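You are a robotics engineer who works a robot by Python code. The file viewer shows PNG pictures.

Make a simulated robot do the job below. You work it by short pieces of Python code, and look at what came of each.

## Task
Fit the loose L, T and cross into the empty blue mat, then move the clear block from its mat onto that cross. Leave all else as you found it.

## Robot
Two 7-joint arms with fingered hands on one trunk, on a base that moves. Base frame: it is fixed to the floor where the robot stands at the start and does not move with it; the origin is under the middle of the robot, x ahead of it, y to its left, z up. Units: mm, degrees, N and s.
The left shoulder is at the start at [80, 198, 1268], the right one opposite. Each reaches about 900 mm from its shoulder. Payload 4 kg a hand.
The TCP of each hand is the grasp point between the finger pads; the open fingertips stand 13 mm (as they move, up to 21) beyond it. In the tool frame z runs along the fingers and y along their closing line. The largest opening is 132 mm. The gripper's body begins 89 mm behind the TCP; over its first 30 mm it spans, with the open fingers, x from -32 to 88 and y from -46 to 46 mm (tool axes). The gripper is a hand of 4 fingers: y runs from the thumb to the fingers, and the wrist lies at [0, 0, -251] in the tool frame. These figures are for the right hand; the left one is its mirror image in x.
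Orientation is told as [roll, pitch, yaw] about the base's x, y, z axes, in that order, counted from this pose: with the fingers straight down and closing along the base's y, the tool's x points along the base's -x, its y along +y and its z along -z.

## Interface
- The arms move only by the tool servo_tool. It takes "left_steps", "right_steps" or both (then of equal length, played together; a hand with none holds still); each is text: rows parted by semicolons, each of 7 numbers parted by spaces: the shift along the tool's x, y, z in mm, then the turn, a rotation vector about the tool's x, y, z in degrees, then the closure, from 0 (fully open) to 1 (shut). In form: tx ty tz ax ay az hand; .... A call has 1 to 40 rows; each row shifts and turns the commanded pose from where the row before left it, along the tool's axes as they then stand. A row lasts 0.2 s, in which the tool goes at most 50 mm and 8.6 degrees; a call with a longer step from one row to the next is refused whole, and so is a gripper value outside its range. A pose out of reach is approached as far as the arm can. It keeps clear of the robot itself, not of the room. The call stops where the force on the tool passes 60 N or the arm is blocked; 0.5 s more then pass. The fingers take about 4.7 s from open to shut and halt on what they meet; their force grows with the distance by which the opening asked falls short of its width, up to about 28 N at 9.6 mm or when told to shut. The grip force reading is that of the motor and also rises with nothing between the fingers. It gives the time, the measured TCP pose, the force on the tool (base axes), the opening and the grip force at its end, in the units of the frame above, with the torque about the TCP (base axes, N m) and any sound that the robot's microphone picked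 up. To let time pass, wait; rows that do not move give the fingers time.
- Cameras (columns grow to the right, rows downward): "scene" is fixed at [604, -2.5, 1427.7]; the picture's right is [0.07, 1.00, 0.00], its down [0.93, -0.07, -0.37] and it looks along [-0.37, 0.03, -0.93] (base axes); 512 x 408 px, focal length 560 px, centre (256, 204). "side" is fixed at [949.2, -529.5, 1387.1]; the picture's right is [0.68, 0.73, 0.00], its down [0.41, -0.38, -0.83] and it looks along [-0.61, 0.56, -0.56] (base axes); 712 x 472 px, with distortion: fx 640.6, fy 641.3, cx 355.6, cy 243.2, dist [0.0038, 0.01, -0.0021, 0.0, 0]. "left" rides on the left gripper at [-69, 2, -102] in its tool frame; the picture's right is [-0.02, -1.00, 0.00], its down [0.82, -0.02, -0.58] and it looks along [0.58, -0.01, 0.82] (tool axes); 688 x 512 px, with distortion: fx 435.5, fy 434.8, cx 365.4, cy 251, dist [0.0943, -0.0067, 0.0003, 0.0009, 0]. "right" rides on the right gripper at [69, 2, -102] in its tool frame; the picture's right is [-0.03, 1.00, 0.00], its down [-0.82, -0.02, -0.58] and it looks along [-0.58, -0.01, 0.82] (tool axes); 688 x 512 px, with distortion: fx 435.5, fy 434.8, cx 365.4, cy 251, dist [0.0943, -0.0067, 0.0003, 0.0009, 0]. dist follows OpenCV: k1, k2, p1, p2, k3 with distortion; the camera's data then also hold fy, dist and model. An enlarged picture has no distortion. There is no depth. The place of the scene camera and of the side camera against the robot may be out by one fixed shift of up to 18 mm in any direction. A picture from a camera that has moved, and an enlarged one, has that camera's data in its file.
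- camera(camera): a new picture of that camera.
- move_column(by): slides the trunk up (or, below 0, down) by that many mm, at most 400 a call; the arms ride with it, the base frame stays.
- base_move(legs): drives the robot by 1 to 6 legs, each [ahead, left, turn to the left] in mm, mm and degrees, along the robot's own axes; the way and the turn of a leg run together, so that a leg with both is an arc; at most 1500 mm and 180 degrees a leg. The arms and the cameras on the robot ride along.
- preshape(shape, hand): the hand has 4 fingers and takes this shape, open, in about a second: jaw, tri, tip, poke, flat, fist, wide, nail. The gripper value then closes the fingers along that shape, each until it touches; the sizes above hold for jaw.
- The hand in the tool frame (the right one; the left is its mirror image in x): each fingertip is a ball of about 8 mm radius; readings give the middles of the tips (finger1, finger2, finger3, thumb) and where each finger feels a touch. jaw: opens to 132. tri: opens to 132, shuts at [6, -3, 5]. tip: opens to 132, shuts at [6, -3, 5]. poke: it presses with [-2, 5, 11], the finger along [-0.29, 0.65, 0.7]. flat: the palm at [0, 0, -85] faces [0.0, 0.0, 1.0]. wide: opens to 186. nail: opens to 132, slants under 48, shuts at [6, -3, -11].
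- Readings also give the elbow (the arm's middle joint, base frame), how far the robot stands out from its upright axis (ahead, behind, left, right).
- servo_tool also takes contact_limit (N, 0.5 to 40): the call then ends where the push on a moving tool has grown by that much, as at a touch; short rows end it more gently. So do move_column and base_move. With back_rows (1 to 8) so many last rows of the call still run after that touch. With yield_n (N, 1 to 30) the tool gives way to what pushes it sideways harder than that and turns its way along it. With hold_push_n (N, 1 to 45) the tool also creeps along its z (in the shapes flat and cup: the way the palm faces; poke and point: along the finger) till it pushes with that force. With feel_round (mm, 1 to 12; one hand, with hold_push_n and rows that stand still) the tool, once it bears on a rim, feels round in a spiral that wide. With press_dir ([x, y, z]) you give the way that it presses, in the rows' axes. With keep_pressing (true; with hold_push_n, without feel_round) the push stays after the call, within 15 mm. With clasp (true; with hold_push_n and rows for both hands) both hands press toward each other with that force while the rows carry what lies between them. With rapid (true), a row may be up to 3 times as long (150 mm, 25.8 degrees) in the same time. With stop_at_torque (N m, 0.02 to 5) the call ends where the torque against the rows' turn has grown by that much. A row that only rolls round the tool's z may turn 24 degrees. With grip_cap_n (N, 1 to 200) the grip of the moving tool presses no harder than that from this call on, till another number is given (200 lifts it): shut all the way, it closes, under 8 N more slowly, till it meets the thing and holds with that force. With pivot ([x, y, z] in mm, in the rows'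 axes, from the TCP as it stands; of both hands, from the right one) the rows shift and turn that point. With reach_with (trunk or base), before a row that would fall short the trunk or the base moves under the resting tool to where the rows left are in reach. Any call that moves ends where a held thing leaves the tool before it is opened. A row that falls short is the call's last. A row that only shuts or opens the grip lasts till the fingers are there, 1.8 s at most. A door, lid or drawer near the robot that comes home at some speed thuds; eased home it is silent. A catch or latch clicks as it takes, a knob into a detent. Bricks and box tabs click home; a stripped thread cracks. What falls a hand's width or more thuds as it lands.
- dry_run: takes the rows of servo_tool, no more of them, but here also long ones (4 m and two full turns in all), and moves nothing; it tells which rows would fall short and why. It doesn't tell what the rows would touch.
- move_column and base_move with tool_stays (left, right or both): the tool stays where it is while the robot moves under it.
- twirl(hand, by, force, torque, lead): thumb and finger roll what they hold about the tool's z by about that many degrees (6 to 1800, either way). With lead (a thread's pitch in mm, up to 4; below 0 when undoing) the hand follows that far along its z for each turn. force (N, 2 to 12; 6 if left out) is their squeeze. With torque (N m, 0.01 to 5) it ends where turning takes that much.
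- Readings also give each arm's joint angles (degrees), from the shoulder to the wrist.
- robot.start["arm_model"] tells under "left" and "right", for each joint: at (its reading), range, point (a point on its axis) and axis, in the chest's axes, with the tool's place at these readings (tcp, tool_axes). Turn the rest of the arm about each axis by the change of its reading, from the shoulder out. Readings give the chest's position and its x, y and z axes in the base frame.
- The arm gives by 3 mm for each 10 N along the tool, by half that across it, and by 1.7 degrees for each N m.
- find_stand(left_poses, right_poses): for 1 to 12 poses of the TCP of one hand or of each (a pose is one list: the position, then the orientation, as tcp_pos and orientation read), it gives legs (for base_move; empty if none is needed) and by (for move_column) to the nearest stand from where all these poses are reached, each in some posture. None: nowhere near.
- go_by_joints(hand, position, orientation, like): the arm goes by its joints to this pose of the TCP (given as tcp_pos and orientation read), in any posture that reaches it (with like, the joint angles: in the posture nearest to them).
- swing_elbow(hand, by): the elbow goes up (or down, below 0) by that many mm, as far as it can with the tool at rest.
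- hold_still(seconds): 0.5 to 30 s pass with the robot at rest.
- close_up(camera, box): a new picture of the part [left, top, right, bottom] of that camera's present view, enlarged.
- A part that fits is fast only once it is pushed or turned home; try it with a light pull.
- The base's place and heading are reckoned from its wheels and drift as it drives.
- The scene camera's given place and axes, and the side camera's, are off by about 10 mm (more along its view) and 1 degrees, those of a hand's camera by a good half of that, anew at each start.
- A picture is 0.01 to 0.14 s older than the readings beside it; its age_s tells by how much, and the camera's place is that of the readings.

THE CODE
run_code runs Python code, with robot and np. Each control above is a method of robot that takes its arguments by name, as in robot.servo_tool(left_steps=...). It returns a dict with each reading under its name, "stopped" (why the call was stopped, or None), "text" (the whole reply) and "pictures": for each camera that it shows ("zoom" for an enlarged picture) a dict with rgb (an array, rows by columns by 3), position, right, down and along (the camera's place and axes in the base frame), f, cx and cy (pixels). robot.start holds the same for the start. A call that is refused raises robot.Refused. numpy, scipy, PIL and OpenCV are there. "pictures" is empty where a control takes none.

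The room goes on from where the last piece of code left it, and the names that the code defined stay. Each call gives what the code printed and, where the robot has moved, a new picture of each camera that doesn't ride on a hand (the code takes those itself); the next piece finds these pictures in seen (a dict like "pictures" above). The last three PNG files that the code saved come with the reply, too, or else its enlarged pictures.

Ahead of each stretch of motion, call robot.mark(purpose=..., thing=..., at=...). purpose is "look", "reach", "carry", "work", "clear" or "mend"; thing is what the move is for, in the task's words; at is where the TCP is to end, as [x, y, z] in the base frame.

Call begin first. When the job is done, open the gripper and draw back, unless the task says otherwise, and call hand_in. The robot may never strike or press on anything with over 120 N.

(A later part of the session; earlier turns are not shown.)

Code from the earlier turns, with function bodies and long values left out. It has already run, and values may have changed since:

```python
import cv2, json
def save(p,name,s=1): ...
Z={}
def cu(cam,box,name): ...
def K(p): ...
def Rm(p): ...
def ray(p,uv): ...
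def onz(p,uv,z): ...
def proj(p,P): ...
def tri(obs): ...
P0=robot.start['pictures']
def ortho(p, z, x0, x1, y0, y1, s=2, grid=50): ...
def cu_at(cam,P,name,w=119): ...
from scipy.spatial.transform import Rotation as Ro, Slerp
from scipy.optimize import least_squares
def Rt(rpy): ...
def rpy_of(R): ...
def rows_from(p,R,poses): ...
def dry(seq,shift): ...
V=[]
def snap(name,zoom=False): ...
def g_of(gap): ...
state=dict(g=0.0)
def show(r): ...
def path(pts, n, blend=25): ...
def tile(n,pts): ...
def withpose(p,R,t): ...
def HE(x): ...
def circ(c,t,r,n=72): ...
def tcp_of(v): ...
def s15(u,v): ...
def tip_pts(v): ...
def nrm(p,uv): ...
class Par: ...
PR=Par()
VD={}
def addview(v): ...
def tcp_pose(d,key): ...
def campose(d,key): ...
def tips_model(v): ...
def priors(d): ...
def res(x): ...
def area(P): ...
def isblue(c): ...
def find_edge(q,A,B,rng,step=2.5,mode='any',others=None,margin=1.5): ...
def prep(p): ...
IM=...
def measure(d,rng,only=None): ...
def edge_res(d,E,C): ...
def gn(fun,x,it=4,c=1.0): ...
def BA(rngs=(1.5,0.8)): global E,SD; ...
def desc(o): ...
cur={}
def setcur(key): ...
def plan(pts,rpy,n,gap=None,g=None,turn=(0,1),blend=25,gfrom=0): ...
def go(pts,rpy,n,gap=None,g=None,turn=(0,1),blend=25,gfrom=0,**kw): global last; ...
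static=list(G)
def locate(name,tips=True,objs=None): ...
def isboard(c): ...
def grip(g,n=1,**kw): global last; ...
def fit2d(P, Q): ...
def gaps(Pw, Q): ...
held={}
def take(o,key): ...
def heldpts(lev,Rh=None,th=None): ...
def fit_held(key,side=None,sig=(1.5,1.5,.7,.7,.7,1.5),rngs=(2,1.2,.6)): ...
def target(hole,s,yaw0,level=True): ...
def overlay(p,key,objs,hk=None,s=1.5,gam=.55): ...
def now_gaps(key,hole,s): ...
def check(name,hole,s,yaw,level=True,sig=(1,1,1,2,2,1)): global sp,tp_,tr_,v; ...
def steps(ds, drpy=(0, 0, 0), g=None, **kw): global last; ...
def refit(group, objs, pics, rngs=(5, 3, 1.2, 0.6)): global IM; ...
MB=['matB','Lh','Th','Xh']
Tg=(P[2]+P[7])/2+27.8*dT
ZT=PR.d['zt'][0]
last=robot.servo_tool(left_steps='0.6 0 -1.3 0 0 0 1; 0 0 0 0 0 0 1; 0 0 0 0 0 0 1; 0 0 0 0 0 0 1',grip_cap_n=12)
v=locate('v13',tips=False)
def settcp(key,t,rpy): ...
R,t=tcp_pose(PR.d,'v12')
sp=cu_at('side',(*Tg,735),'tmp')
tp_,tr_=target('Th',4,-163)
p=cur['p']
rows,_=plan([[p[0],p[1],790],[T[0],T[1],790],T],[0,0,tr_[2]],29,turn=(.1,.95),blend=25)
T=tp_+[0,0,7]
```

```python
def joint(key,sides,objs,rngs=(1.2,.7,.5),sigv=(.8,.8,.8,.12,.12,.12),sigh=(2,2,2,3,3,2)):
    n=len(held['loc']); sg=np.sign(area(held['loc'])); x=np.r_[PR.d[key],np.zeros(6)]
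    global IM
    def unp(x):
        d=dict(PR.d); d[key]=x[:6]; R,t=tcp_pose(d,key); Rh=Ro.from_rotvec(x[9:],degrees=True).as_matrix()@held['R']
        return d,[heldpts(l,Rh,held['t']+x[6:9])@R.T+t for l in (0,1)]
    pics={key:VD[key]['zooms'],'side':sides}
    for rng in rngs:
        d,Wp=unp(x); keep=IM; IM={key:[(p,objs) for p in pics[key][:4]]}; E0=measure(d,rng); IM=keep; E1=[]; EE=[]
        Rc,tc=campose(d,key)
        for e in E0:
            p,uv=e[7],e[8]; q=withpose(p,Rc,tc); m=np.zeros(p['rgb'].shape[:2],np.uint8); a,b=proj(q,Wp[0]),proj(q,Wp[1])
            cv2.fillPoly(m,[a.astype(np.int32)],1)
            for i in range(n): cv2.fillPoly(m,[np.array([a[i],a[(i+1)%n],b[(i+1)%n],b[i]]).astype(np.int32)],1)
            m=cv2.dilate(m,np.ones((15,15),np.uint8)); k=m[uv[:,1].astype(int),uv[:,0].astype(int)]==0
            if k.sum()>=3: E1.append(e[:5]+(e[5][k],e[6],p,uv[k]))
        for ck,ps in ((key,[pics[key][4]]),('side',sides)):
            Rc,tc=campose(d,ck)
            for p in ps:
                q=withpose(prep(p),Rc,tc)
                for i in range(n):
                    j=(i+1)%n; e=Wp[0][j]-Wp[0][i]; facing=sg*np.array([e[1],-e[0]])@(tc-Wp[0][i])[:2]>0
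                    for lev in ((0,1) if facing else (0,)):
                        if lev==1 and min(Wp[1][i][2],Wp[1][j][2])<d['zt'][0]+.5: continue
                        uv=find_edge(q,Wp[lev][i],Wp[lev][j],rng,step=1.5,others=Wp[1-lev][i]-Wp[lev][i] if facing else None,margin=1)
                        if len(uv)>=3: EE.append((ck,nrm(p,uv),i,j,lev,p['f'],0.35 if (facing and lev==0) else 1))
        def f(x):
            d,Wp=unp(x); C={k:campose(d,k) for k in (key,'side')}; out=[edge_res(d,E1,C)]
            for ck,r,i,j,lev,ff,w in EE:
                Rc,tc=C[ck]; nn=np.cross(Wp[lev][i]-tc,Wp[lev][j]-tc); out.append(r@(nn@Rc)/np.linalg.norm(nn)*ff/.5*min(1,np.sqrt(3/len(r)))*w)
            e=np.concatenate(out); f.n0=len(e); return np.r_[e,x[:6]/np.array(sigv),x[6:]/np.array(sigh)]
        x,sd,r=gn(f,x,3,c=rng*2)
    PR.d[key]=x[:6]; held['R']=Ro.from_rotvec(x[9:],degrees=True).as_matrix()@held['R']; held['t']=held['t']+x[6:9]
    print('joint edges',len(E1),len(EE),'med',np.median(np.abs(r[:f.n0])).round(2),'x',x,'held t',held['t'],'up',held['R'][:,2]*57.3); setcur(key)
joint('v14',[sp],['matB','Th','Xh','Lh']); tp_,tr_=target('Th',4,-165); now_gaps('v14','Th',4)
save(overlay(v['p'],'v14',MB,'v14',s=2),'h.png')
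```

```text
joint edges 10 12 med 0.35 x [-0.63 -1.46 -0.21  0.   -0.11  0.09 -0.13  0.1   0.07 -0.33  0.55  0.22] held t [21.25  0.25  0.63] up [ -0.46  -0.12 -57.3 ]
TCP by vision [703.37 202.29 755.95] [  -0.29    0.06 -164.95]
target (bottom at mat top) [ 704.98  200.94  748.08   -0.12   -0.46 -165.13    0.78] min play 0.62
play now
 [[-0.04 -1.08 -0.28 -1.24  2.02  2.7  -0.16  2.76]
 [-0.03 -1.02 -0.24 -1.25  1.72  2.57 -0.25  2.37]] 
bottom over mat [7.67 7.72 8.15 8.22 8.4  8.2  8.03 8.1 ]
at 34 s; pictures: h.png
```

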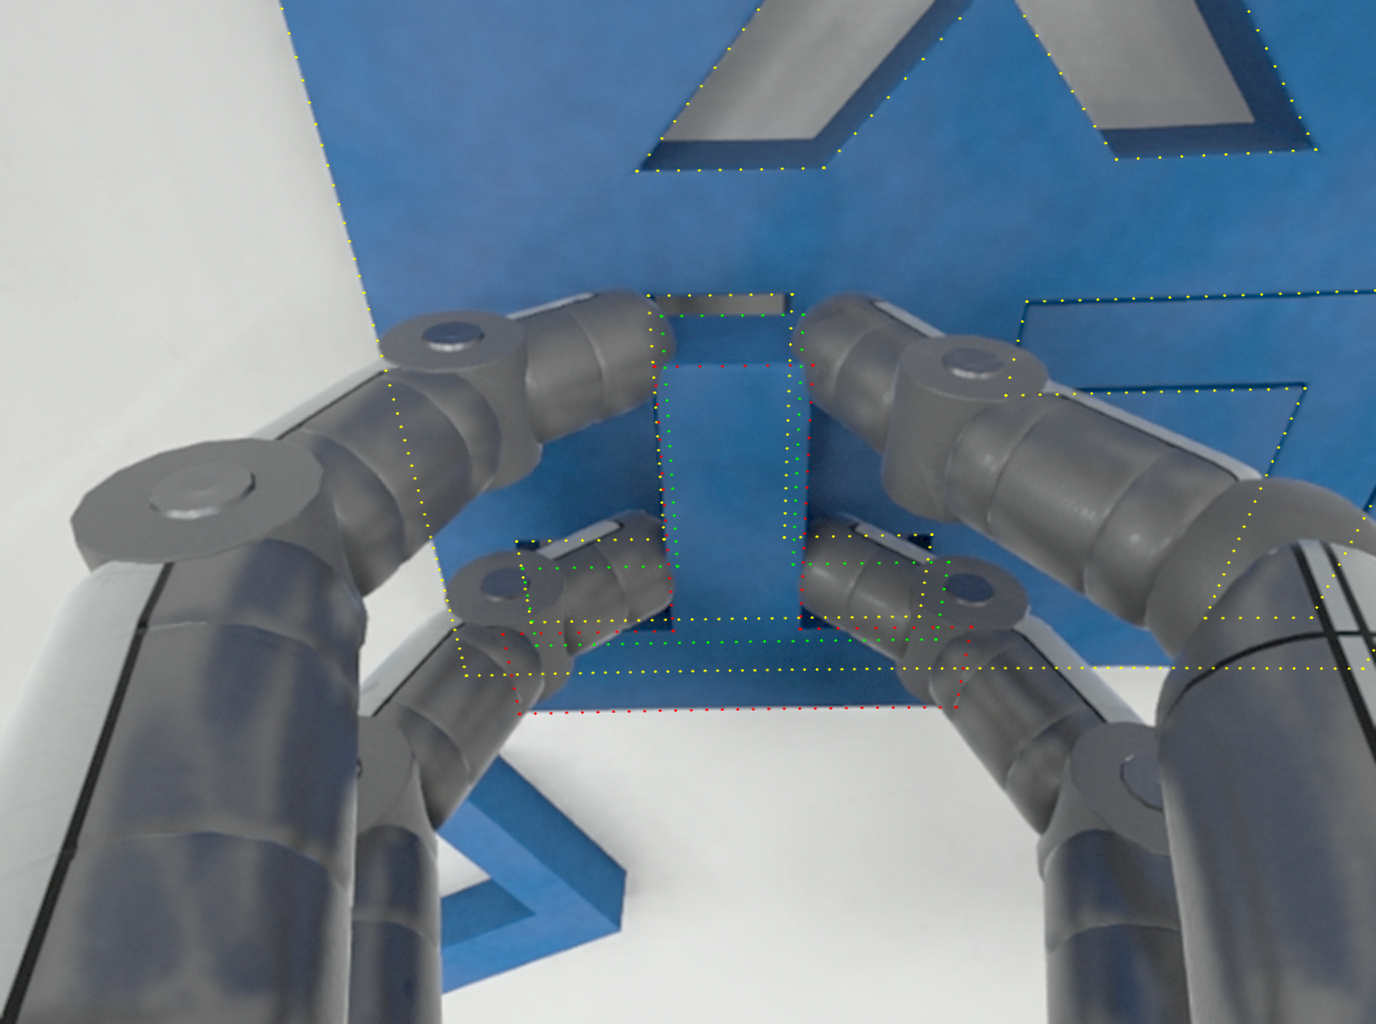

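```python
def check(name,hole,s,yaw,level=True,sig=(1,1,1,2,2,1)):
    global v,sp,tp_,tr_
    v=locate(name,tips=False); sp=cu_at('side',(*PR.d[hole].mean(0),738),'tmp')
    joint(name,[sp],MB,sigh=sig); tp_,tr_=target(hole,s,yaw,level); now_gaps(name,hole,s)
    save(overlay(v['zooms'][4],name,MB,name),'h.png'); save(overlay(sp,'side',MB,name),'s.png')
go([tp_+[-0.2,0.2,1.8]],[-0.2,-0.1,-165.1],3)
check('v15','Th',4,-165,sig=(.3,.3,.3,.5,.5,.3))
```

```text
stopped: None t 35.4 pos [703.8, 202.3, 750.6] rpy [-0.1, 0.2, -165.0] F [0.0, 0.6, 0.4] gap 15.1 gf 11.9
  tips [[-18.8, 16.9, 5.7], [17.8, 16.0, 5.0], [17.5, -14.5, 5.5], [-18.1, -13.7, 5.9]] J [14.7, 21.6, 27.9, 42.6, 36.4, -112.2, -53.2] chest [124.2, -130.7, 1266.1]
  > left_touch: [[-17.7, 11.9, 4.5], [18.5, 10.6, 3.9], [18.8, -10.1, 4.9], [-18.2, -9.2, 4.8]]
  > left joints allow a turn about the tool's z of: [120.0, -230.0]
edges 7 med 0.29 corr [-0.43 -1.02 -1.44 -0.12 -0.04  0.05] sd [0.06 0.06 0.12 0.1  0.14 0.05] cmd [704.78 201.14 749.88] [  -0.2   -0.1 -165.1]
TCP by vision [704.76 200.91 750.19] [  -0.19   -0.06 -165.  ]
joint edges 10 15 med 0.32 x [-0.45 -1.17 -1.39  0.07 -0.05 -0.   -0.21  0.06 -0.11 -0.25  0.12  0.16] held t [21.05  0.31  0.52] up [ -0.58  -0.37 -57.3 ]
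TCP by vision [704.73 200.76 750.24] [  -0.37    0.   -165.04]
target (bottom at mat top) [ 705.18  200.99  748.01   -0.37   -0.58 -164.97    0.78] min play 0.62
play now
 [[0.58 0.75 0.4  0.79 1.2  0.6  0.33 0.74]
 [0.67 1.   0.57 0.85 1.22 0.55 0.37 0.55]] 
bottom over mat [2.05 2.04 2.52 2.5  2.69 2.72 2.53 2.52]
at 35 s; pictures: scene, side, h.png, s.png
```

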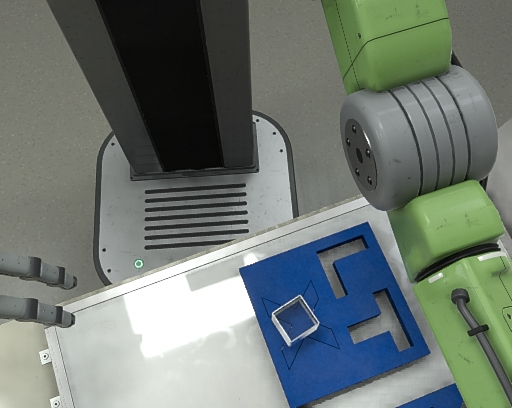

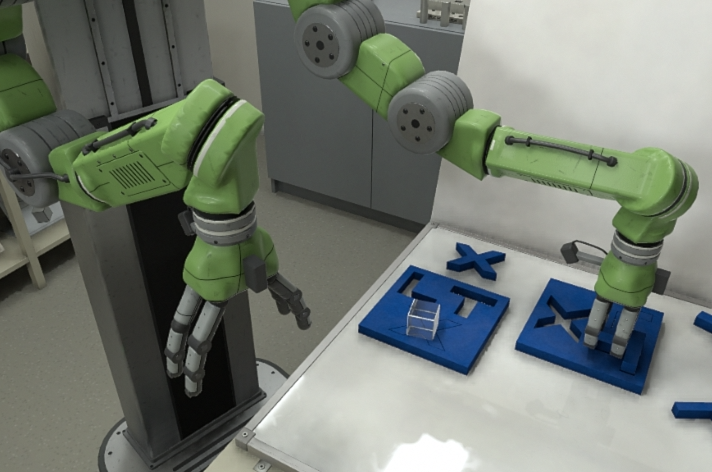

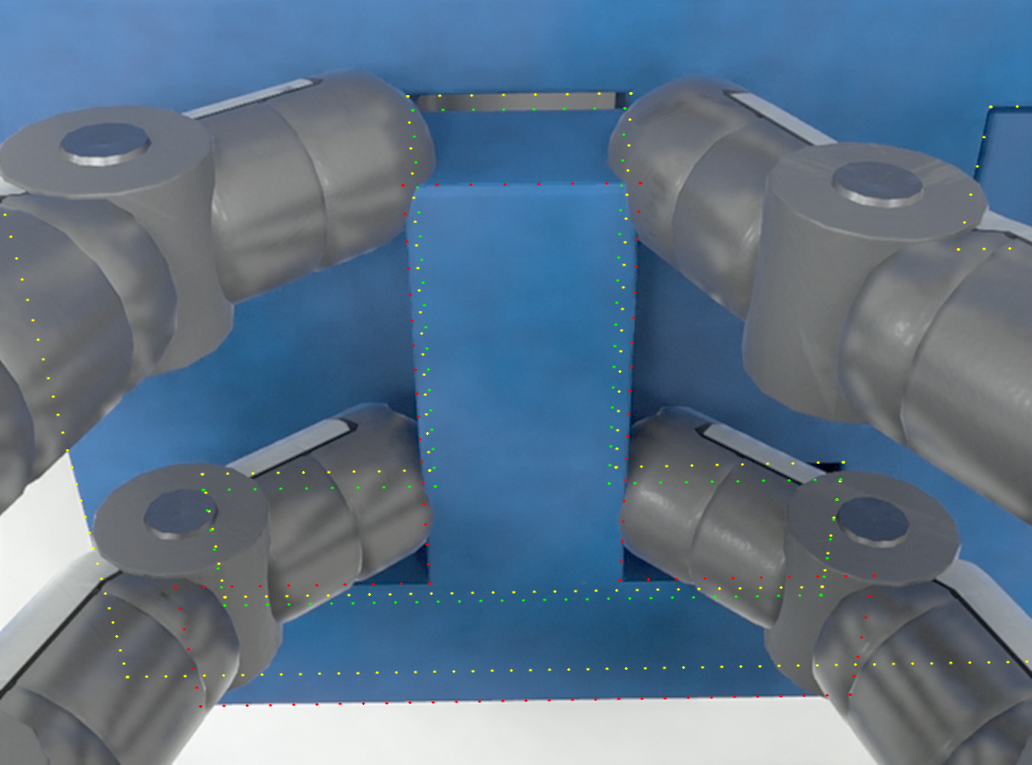

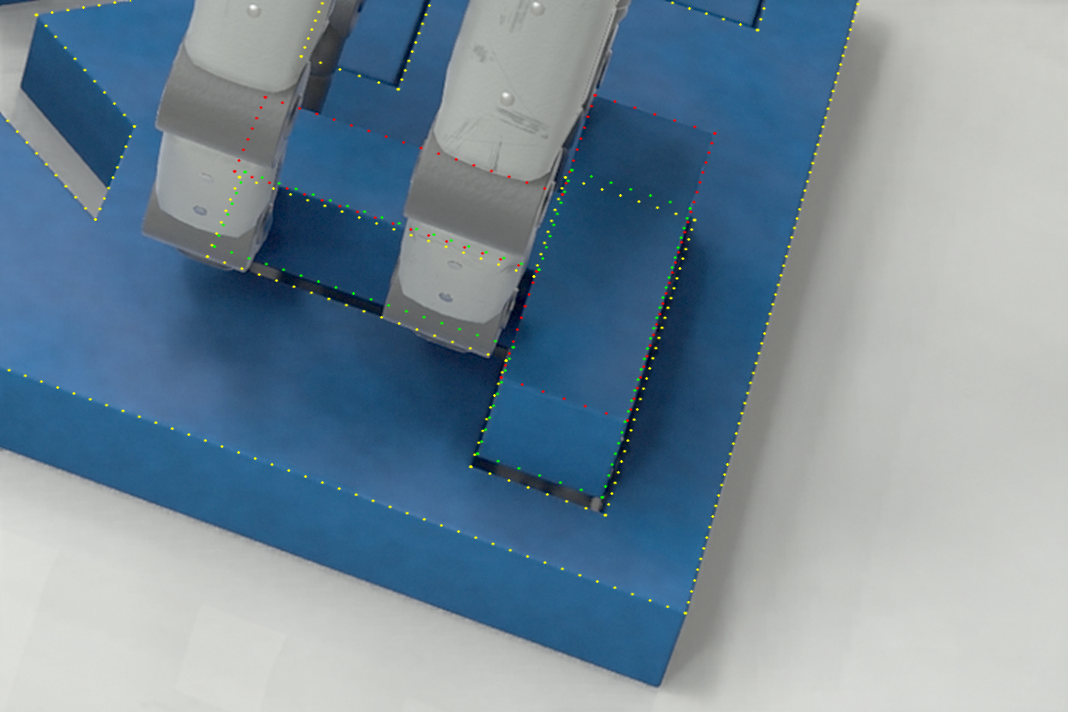

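```python
steps([[0.4,0.2,-1.2],[0,0,-1.2],[0,0,-1.2]],contact_limit=3)
check('v16','Th',4,-165,sig=(.5,.5,.5,1,1,.5))
```

```text
stopped: None t 36.3 pos [705.1, 201.3, 747.1] rpy [-0.1, 0.1, -165.0] F [-0.5, 0.6, -0.3] gap 15.1 gf 12.2
  tips [[-18.8, 16.9, 5.7], [17.8, 16.0, 5.0], [17.5, -14.5, 5.5], [-18.1, -13.7, 5.9]] J [14.7, 22.0, 27.2, 42.2, 36.0, -111.3, -53.7] chest [124.2, -130.7, 1266.1]
  > left_touch: [[-18.3, 11.2, 4.7], [18.6, 10.8, 5.3], [19.3, -10.0, 4.8], [-18.3, -9.0, 5.2]]
  > left joints allow a turn about the tool's z of: [120.0, -230.0]
edges 8 med 0.34 corr [-0.16 -0.89 -1.23 -0.11 -0.04  0.01] sd [0.05 0.05 0.12 0.09 0.14 0.05] cmd [705.13 200.96 746.64] [  -0.37    0.   -165.04]
TCP by vision [705.3  201.   746.51] [  -0.15   -0.13 -164.97]
joint edges 10 11 med 0.28 x [-0.21 -0.95 -0.91  0.08 -0.29  0.04 -0.05 -0.07 -0.32  0.3  -0.57 -0.11] held t [21.    0.24  0.2 ] up [ -0.01  -0.07 -57.3 ]
TCP by vision [705.25 200.94 746.84] [  -0.26    0.16 -164.94]
target (bottom at mat top) [ 705.23  200.97  747.48   -0.07   -0.01 -165.09    0.78] min play 0.62
play now
 [[1.01 0.71 0.76 0.58 0.95 0.89 0.87 0.96]
 [1.02 0.79 0.81 0.57 0.69 0.76 0.8  0.59]] 
bottom over mat [-0.74 -0.68 -0.53 -0.44 -0.39 -0.62 -0.68 -0.6 ]
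at 36 s; pictures: scene, side, h.png, s.png
```

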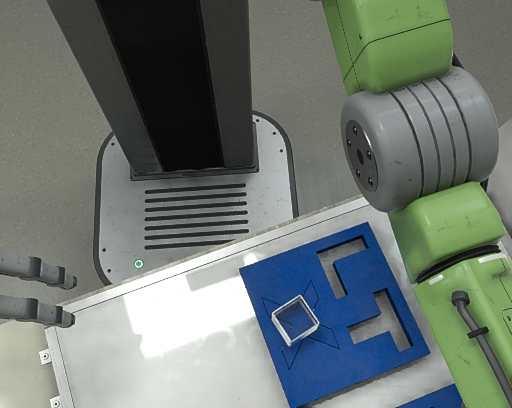

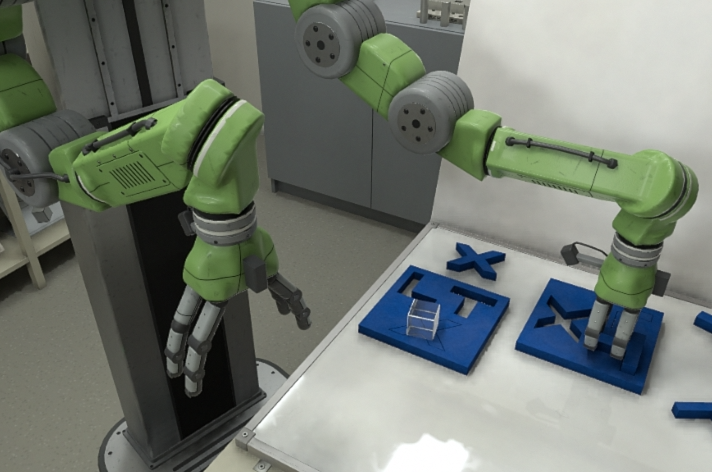

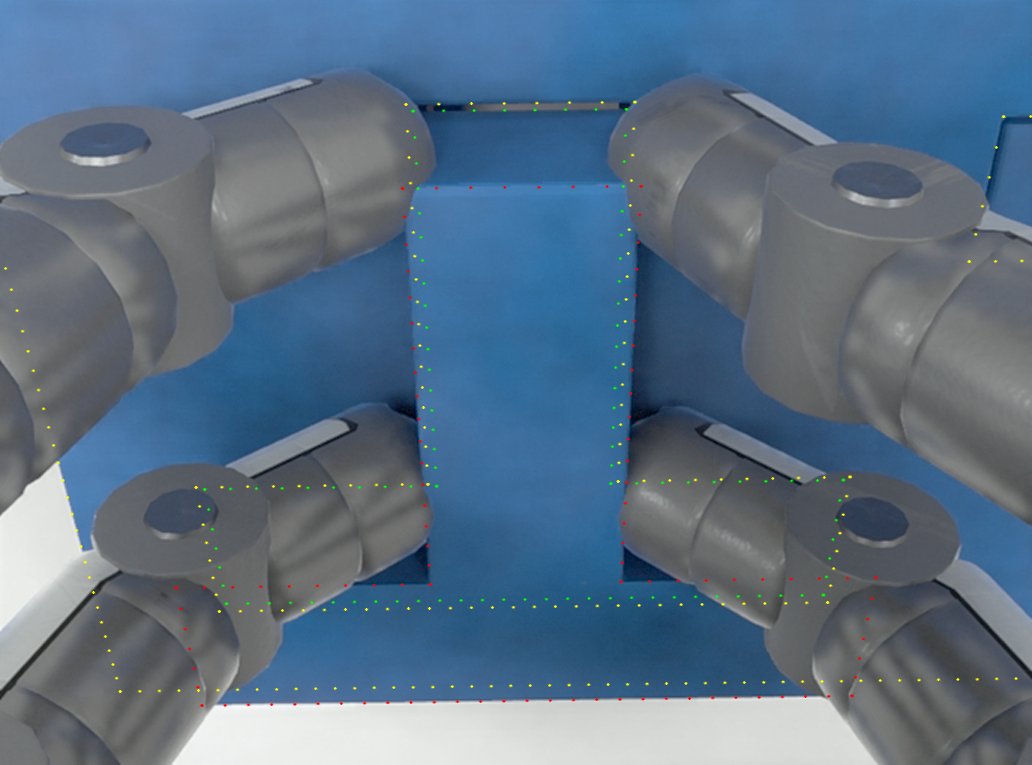

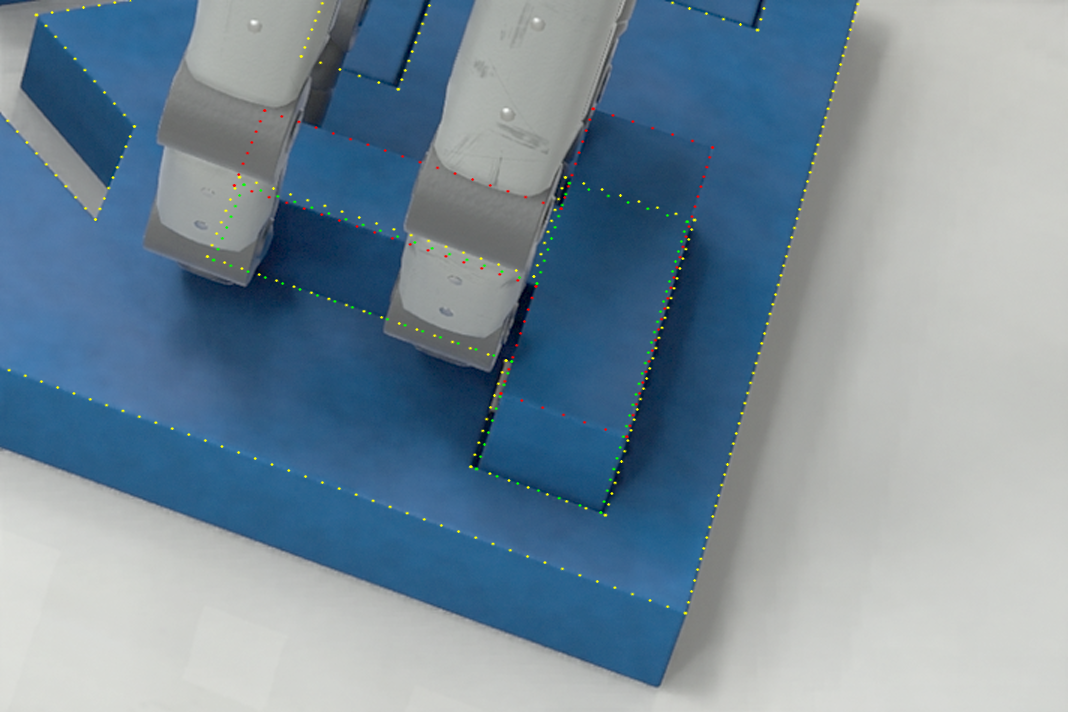

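```python
robot.mark(purpose='clear',thing='loose T',at=list(cur['p']))
last=robot.servo_tool(left_steps='0 0 0.4 0 0 0 1; 0 0 0 0 0 0 %.4f'%g_of(27)); state['g']=g_of(27); show(last)
v=locate('v17',tips=False,objs=MB); sp=cu_at('side',(*PR.d['Th'].mean(0),738),'tmp')
save(overlay(v['zooms'][4],'v17',MB),'h.png'); save(overlay(sp,'side',MB),'s.png')
```

```text
stopped: None t 37.6 pos [705.2, 201.3, 746.4] rpy [-0.1, 0.2, -165.0] F [-0.1, -0.8, 1.0] gap 27.5 gf 0.0
  tips [[-17.3, 23.1, 5.0], [18.5, 20.9, 4.6], [18.0, -21.0, 5.3], [-17.5, -22.0, 6.4]] J [14.7, 22.0, 27.1, 42.2, 35.9, -111.2, -53.7] chest [124.1, -130.7, 1266.1]
  > left joints allow a turn about the tool's z of: [120.0, -230.0]
edges 16 med 0.43 corr [-0.88 -1.75 -0.27 -0.1  -0.94 -0.04] sd [0.04 0.03 0.05 0.05 0.05 0.04] cmd [705.25 200.94 746.84] [  -0.26    0.16 -164.94]
TCP by vision [704.86 200.6  746.61] [   0.07    0.86 -165.02]
at 38 s; pictures: scene, side, h.png, s.png
```

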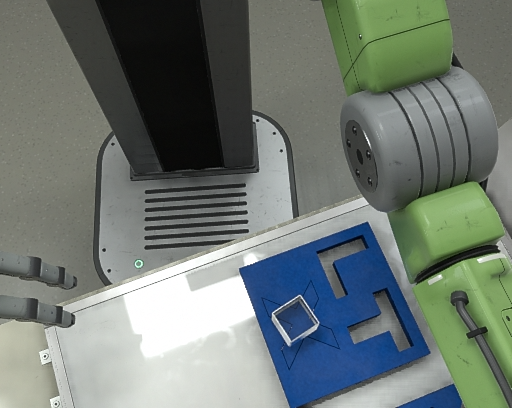

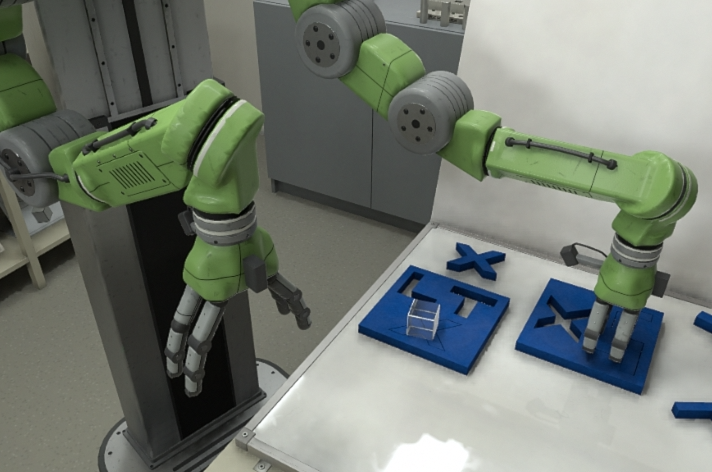

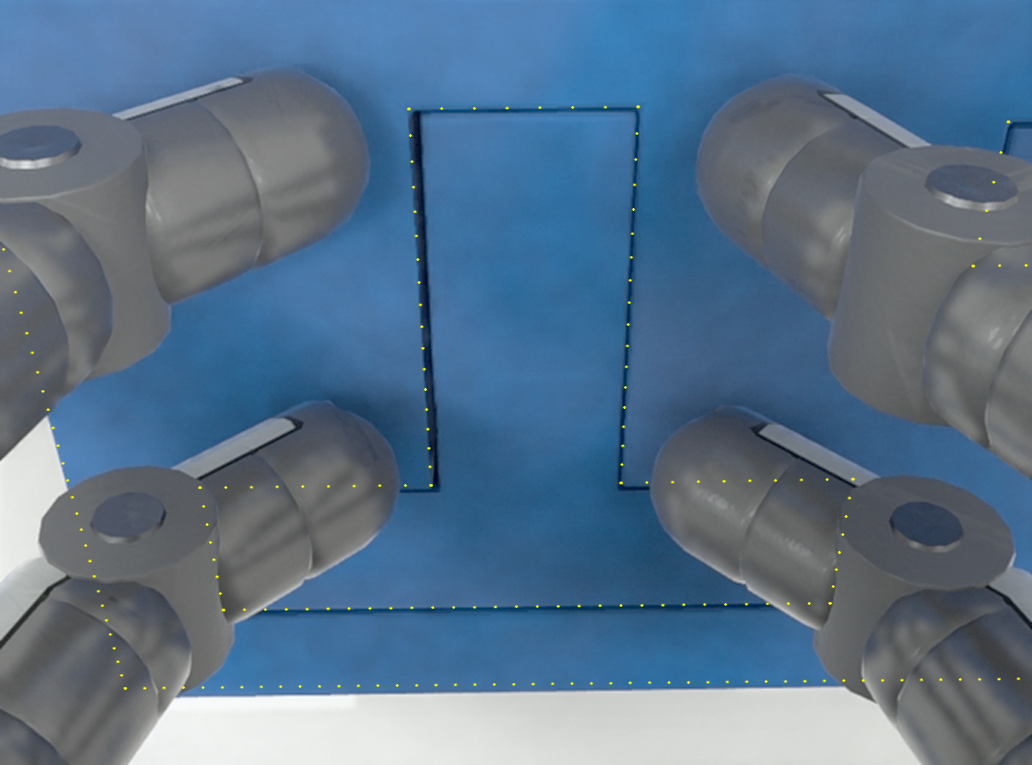

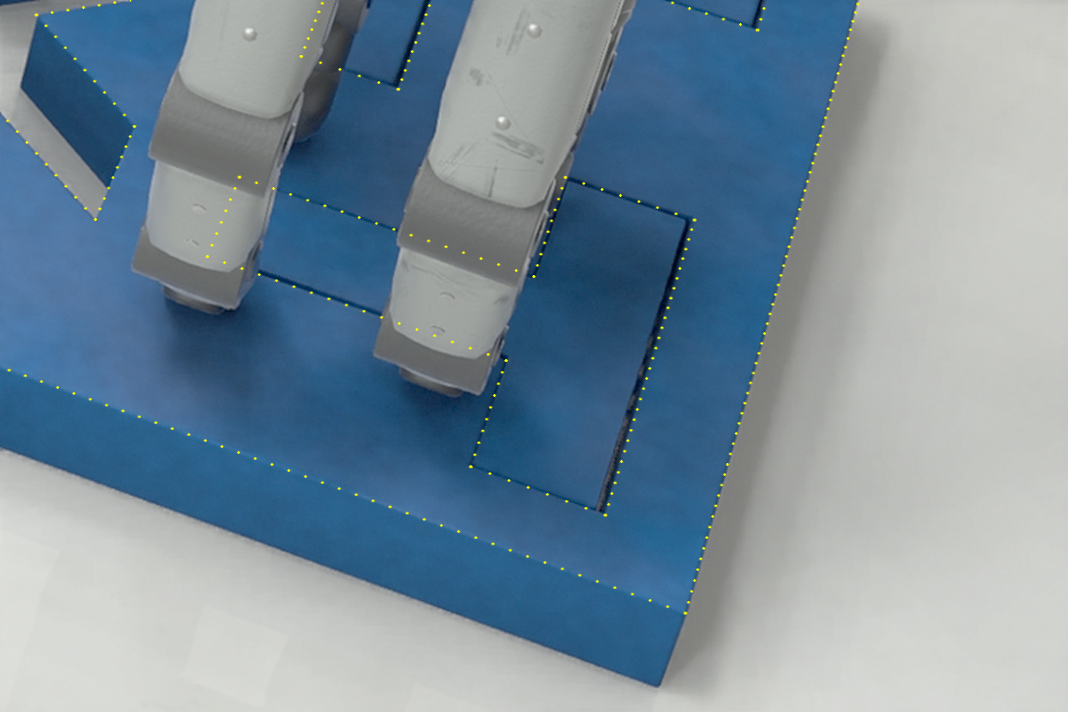

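```python
P=PR.d['Xp']; c=P.mean(0); print('centre',c, 'hole',PR.d['Xh'].mean(0))
def rot(a): a=np.radians(a); return np.array([[np.cos(a),-np.sin(a)],[np.sin(a),np.cos(a)]])
for s,a0 in ((10,83),(4,-97)):
    Q=np.roll(PR.d['Xh'],-s,0)
    so=least_squares(lambda x:(gaps((P-c)@rot(x[2]).T+x[:2],Q)-x[3]).ravel(),np.r_[Q.mean(0),a0,.7]); x=so.x
    print(s,x,'\n',gaps((P-c)@rot(x[2]).T+x[:2],Q).T)
desc('Xp');desc('Xh')
Lc=(P-c)@rot(23.85); print(Lc.T)
def sdist(q,P):
    A=P; B=np.roll(P,-1,0); e=B-A; t=np.clip(((q-A)*e).sum(1)/(e*e).sum(1),0,1); C=A+t[:,None]*e; d=np.linalg.norm(q-C,axis=1); i=d.argmin(); return d[i],C[i],i,t[i]
def contacts(P,c,yaw,r=7):
    Lc=(P-c)@rot(yaw); out=[]
    for sx in (-18,18):
        for sy in (1,-1):
            for y in np.arange(75,0,-.1):
                d,C,i,t=sdist(np.array([sx,sy*y]),Lc)
                if d<=r: n=(np.array([sx,sy*y])-C)/d; out.append((sx,round(sy*y,1),round(np.degrees(np.arctan2(n[0],n[1]*sy))),int(i),round(float(t),2))); break
    return out
for yaw in (23.85,-66.15): print(yaw,contacts(P,c,yaw))
# wall in the corrected frame
Rs,ts=campose(PR.d,'side'); w=onz(withpose(P0['side'],Rs,ts),[(432,221),(570,260),(711,304)],718); print(w, w[:,:2]@[-np.sin(.286),np.cos(.286)], c@[-np.sin(.286),np.cos(.286)])
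Rs,ts=campose(PR.d,'scene'); w=onz(withpose(Z['c_X'],Rs,ts),[(452,0),(511,103)],720); print(w,w[:,:2]@[-np.sin(.286),np.cos(.286)])
```

```text
centre [434.66 241.95] hole [627.7  212.61]
10 [627.72 212.62  82.89   0.81] 
 [[0.88 0.6  0.59 0.94 0.85 0.7  0.76 0.66 0.8  0.84 0.86 0.8 ]
 [1.   0.66 0.73 0.93 0.88 0.9  0.81 0.74 0.78 0.84 0.83 1.  ]]
4 [628.   212.7  -97.11   0.81] 
 [[0.06 0.44 1.08 0.2  1.11 1.06 1.57 0.82 0.31 1.61 0.61 0.44]
 [1.07 1.29 1.07 1.02 0.21 1.28 0.74 0.08 0.43 0.76 1.52 0.62]]
Xp len [43.99 43.46 23.75 30.16 30.16 23.52 43.21 44.06 23.59 30.93 30.95 23.61] ang [-108.77  -24.59 -156.08  156.79 -108.8  -156.24   72.49  156.45   23.96  -21.68   69.57   23.82]
Xh len [25.76 29.35 29.3  25.9  44.52 45.08 25.73 30.33 30.38 26.11 45.67 43.88] ang [ -72.87 -120.35  -25.86  -72.85  155.44 -120.57  106.8    61.23  152.4   107.21  -25.72   58.38]
[[ 45.2   15.42  44.25  20.5   -0.05 -20.48 -44.01 -15.45 -45.27 -21.68  -0.01  21.59]
 [ 32.49   0.12 -32.4  -32.42 -10.34 -32.53 -32.49  -0.06  32.37  32.42  10.35  32.5 ]]
23.85 [(-18, np.float64(38.3), 32, 8, 1.0), (-18, np.float64(-39.0), 21, 4, 1.0), (18, np.float64(38.5), -31, 10, 1.0), (18, np.float64(-38.9), -21, 2, 1.0)]
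-66.15 [(-18, np.float64(41.3), 43, 0, 0.3), (-18, np.float64(-41.5), 43, 7, 0.7), (18, np.float64(40.8), -42, 1, 0.7), (18, np.float64(-40.5), -41, 6, 0.31)]
[[289.89 290.6  718.  ]
 [543.22 372.79 718.  ]
 [764.81 431.99 718.  ]] [197.01 204.4  198.67] 109.49758718731344
[[370.55 315.73 720.  ]
 [406.57 326.51 720.  ]] [198.37 198.55]
at 38 s; pictures: none, as the robot has not moved
```

```python
Rs,ts=campose(PR.d,'scene'); q=withpose(P0['scene'],Rs,ts)
print(proj(q,[469,45.5,1125]))
for zz in (1090,1125,1160): print(zz,onz(q,[(427,163),(260,155),(385,212),(330,238)],zz)[:,:2]-[469,45.5])
Rh,th=HE(PR.d['he']); q=withpose(V[1]['p'],Rh,th)
for nm,uv in (('gap70 PIP',(5,390)),('gap70 DIP',(185,258)),('gap32 PIP',(110,372))):
    r=ray(q,s15(*uv))[0]; print(nm,th+r*((-29-th[0])/r[0]))
Xg=PR.d['Xp'].mean(0)
cur['p']=np.array([705.3,200.9,746.4]); cur['r']=np.array([-0.2,0.1,-165.0]); p=cur['p']
rows,_=plan([[p[0],p[1],795],[*Xg,795],[*Xg,757]],[0,0,-66.15],20,gap=80,turn=(.08,.85),gfrom=2)
print(robot.dry_run(left_steps=rows+'; 0 0 25 0 0 0 0.4')['text']); print(np.abs(np.array([[float(a) for a in r.split()] for r in rows.split(';')])).max(0))
```

```text
[[343.36 158.22]]
1090 [[ -9.59  60.43]
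 [-23.34 -47.59]
 [ 22.35  28.1 ]
 [ 37.02  -8.32]]
1125 [[  6.63  48.05]
 [ -5.67 -48.53]
 [ 35.18  19.15]
 [ 48.29 -13.42]]
1160 [[ 22.84  35.67]
 [ 12.   -49.46]
 [ 48.01  10.19]
 [ 59.57 -18.52]]
gap70 PIP [-29.    54.49 -48.35]
gap70 DIP [-29.    51.07 -18.61]
gap32 PIP [-29.    46.93 -45.14]
every row is in reach
left fingertips at the last pose, as now bent (base frame): [[463.0, 236.0, 728.0], [447.0, 268.0, 728.0], [408.0, 252.0, 728.0], [422.0, 218.0, 727.0]]
[14.39 22.84 12.57  0.01  0.03  7.87  0.8 ]
at 38 s; pictures: scene, side
```

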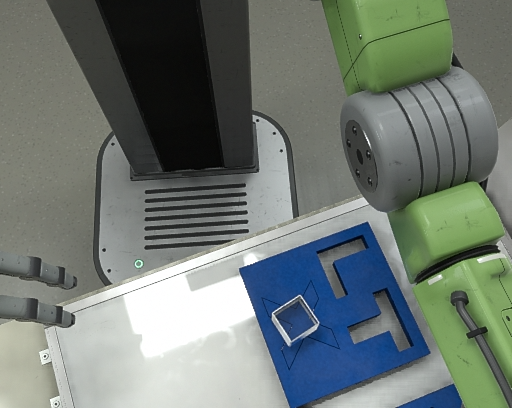

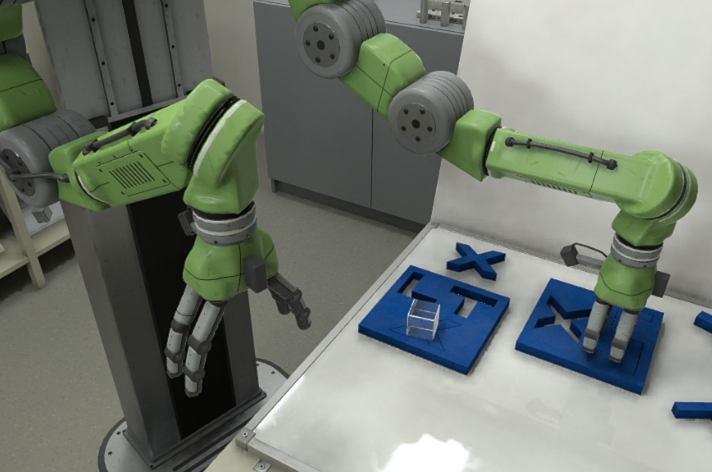

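```python
robot.mark(purpose='reach',thing='loose cross',at=[*Xg,733])
go([[p[0],p[1],792],[*Xg,792],[*Xg,755]],[0,0,-66.15],20,gap=83,turn=(.08,.85),gfrom=2)
static=['Xp','matA','LhA','ThA','matB','Xh']
refit(MB,['matB','Xh'],[('side',cu_at('side',(660,235,730),'tmp',w=190)),('side',cu_at('side',(*PR.d['Xh'].mean(0),730),'tmp'))],rngs=(2,1,.6))
v=locate('v18')
save(overlay(v['p'],'v18',['Xp','matA']),'h.png'); save(robot.close_up(camera='side',box=[360,20,620,300])['pictures']['zoom'],'s.png',1.5)
```

```text
stopped: stopped in row 18 (left hand): the arm was blocked (arm near the robot's body); the commanded pose is now the measured one t 41.5 pos [455.4, 239.7, 792.0] rpy [-0.1, -0.4, -71.8] F [-0.7, 0.2, -0.5] gap 83.0 gf 0.0
  tips [[-17.6, 49.3, 5.6], [18.1, 49.4, 4.6], [17.6, -49.2, 6.8], [-17.5, -50.7, 6.5]] J [34.3, -41.2, 69.7, 74.9, 47.6, -130.3, 31.1] chest [123.8, -129.6, 1266.8]
  > left joints allow a turn about the tool's z of: [230.0, 0.0]
  > stops so far: 1
  > stopped in row 18 (left hand): the arm was blocked (arm near the robot's body); the commanded pose is now the measured one
matB moved [ 0.   -0.02  0.  ] edges 33 med 0.09
edges 23 med 0.14 corr [-1.36 -0.43 -0.48 -0.07 -0.09  0.08] sd [0.09 0.09 0.09 0.07 0.06 0.03] cmd [455.4 239.7 792. ] [  0.     0.   -66.15]
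TCP by vision [454.9  237.94 792.88] [ -0.13  -0.55 -71.79]
at 42 s; pictures: scene, side, h.png, s.png
```

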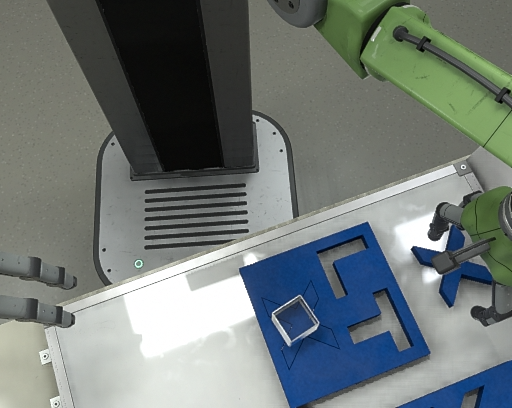

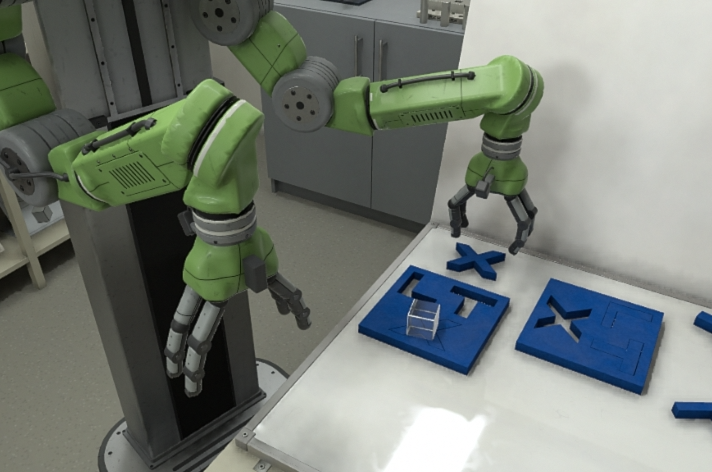

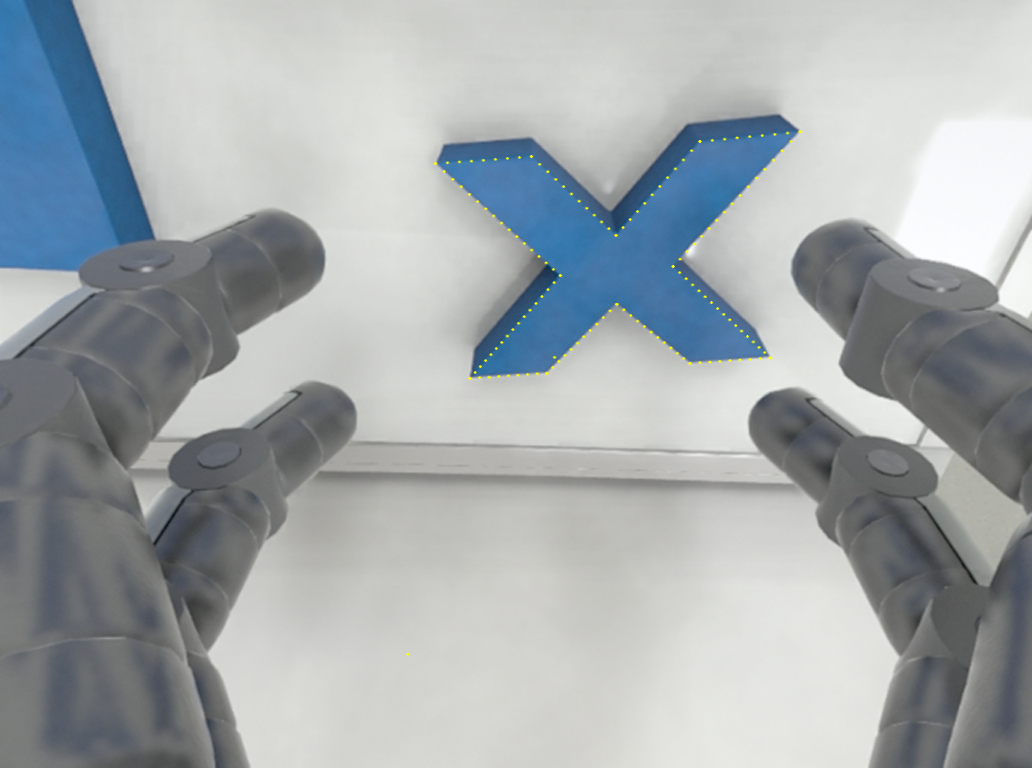

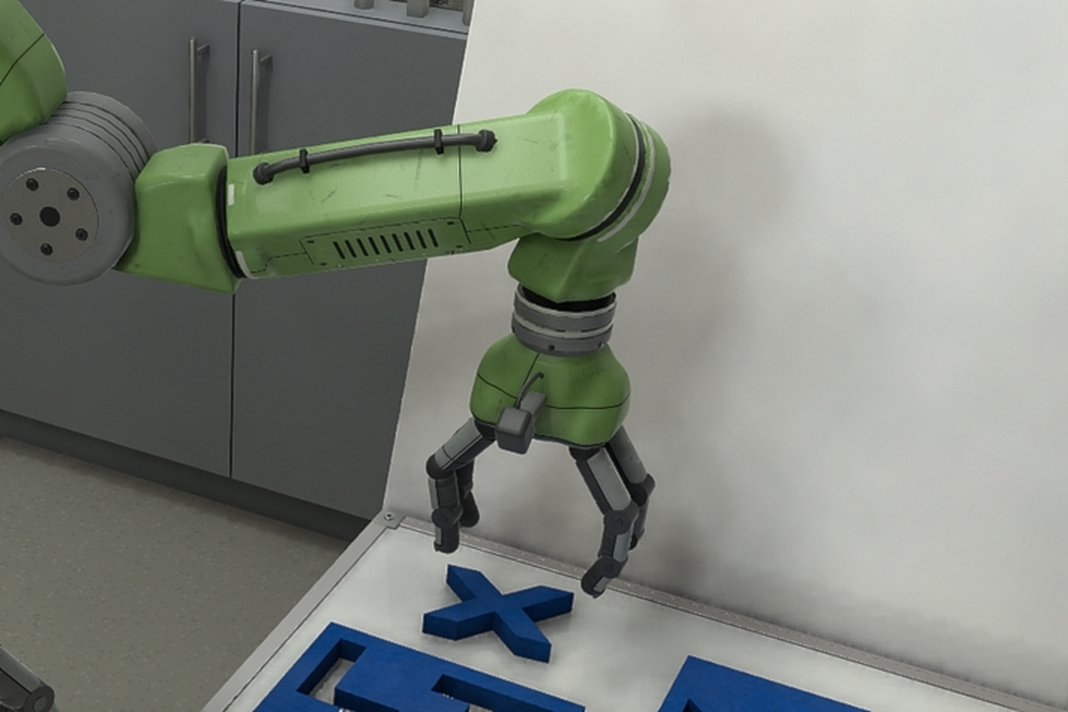

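```python
cur['r'][2]=-71.79; state['yaw']=-71.79
for dz in (0,30,60,90):
    ps=[(np.r_[cur['p'][:2],cur['p'][2]-dz],Rt(cur['r']),state['g'])]+[(np.r_[q[:2],q[2]-dz],Rt([0,0,q[3]]),state['g']) for q in ([*Xg,757,-66.15],[*Xg,733,-66.15],[*Xg,775,-66.15],[628,213,775,16.7],[628,213,747,16.7],[628,213,810,16.7],[480,45,810,-62],[480,45,755,-62],[480,45,790,-62],[628,213,790,-62],[628,213,755,-62],[628,213,860,-62])]
    print(dz,robot.dry_run(left_steps=rows_from(cur['p'],Rt(cur['r']),ps))['text'].split('\n')[0])
```

```text
0 every row is in reach
30 every row is in reach
60 every row is in reach
90 every row is in reach
at 42 s; pictures: scene, side
```

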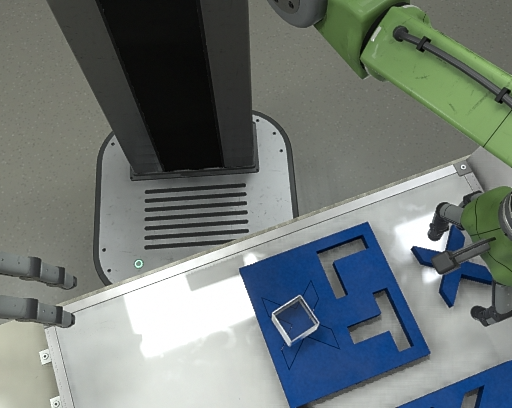

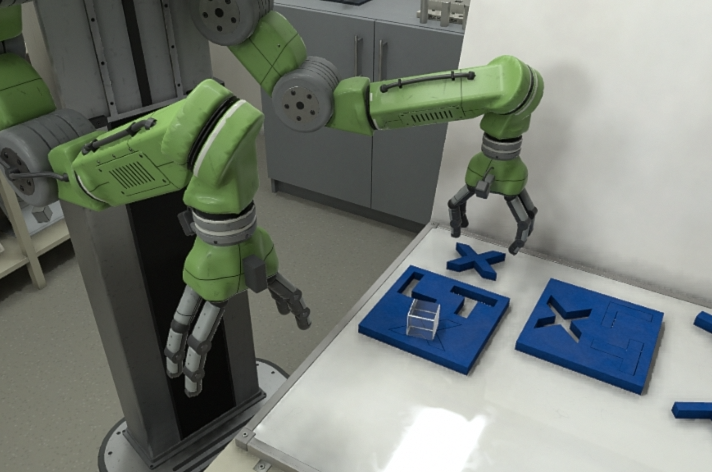

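```python
go([[*Xg,754]],[0,0,-66.15],7)
v=locate('v19')
save(overlay(v['p'],'v19',['Xp','matA']),'h.png')
```

```text
stopped: None t 43.2 pos [434.4, 242.7, 754.7] rpy [0.2, 0.1, -66.4] F [0.9, 0.1, 0.4] gap 83.0 gf 0.1
  tips [[-17.6, 49.3, 5.6], [18.1, 49.4, 4.6], [17.6, -49.2, 6.8], [-17.5, -50.7, 6.5]] J [36.8, -41.6, 63.2, 77.6, 42.5, -122.9, 29.2] chest [122.6, -130.1, 1262.7]
  > left joints allow a turn about the tool's z of: [210.0, 0.0]
  > stops so far: 1
edges 23 med 0.19 corr [ 0.06 -0.28 -0.38  0.01  0.09 -0.05] sd [0.05 0.04 0.09 0.07 0.08 0.03] cmd [434.66 241.95 754.  ] [  0.     0.   -66.15]
TCP by vision [433.98 241.76 754.72] [ -0.1    0.04 -66.38]
at 43 s; pictures: scene, side, h.png
```

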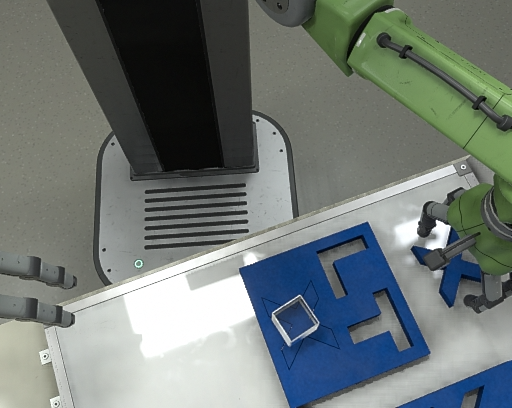

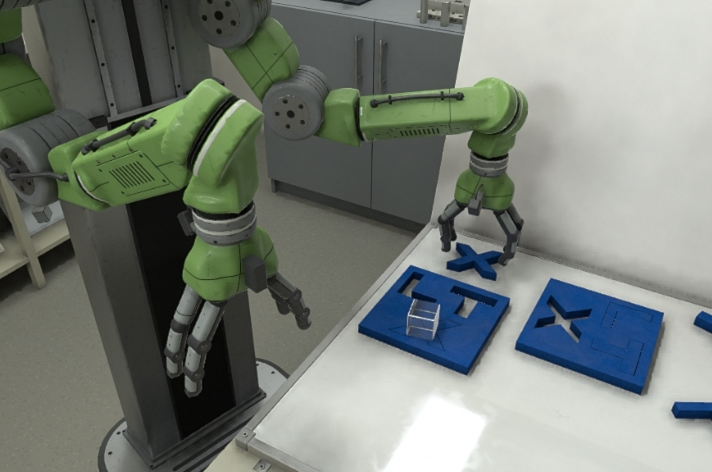

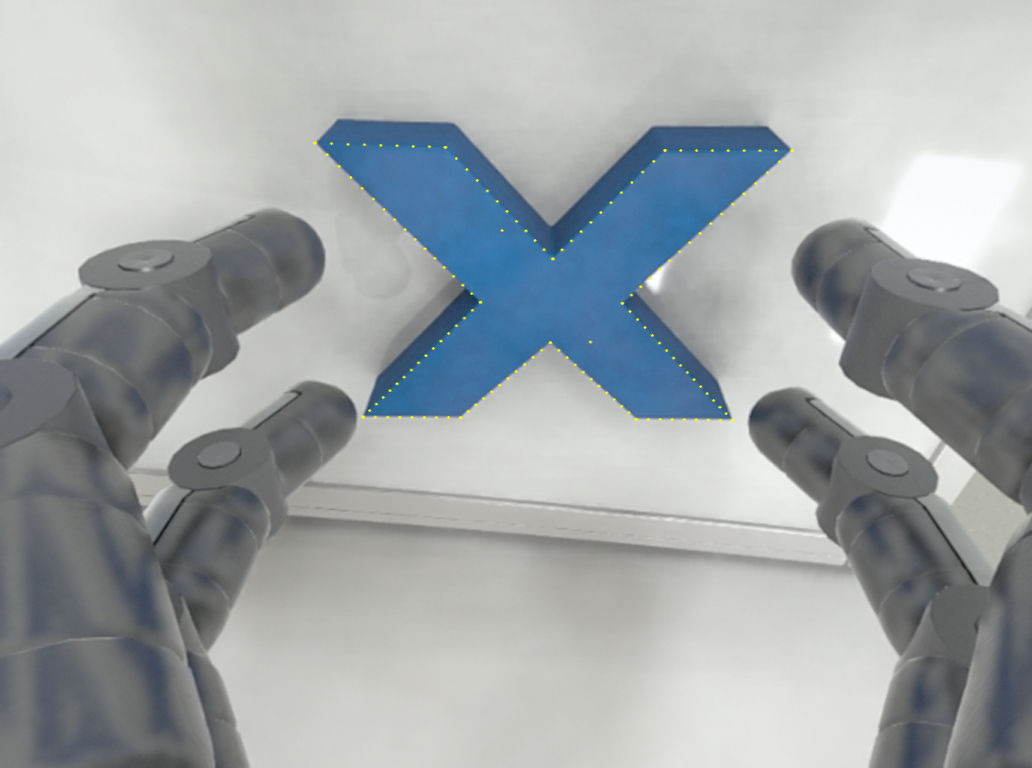

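```python
go([[Xg[0]-0.3,Xg[1]-0.1,ZT+2.5]],[0,0,-66.25],5,contact_limit=4)
v=locate('v20')
save(overlay(v['p'],'v20',['Xp','matA']),'h.png')
```

```text
stopped: None t 44.6 pos [434.7, 244.0, 732.6] rpy [0.1, 0.2, -65.9] F [-0.1, 0.5, 0.7] gap 83.0 gf 0.1
  tips [[-17.6, 49.3, 5.6], [18.1, 49.4, 4.6], [17.6, -49.2, 6.8], [-17.5, -50.7, 6.5]] J [36.8, -39.6, 59.8, 76.0, 39.9, -118.4, 27.1] chest [122.7, -130.0, 1262.9]
  > left joints allow a turn about the tool's z of: [200.0, -40.0]
  > stops so far: 1
edges 19 med 0.18 corr [-0.63 -1.41 -0.29 -0.01  0.17  0.15] sd [0.03 0.03 0.07 0.06 0.08 0.04] cmd [434.36 241.85 733.37] [  0.     0.   -66.25]
TCP by vision [434.73 242.73 732.6 ] [ -0.17   0.14 -65.9 ]
at 45 s; pictures: scene, side, h.png
```

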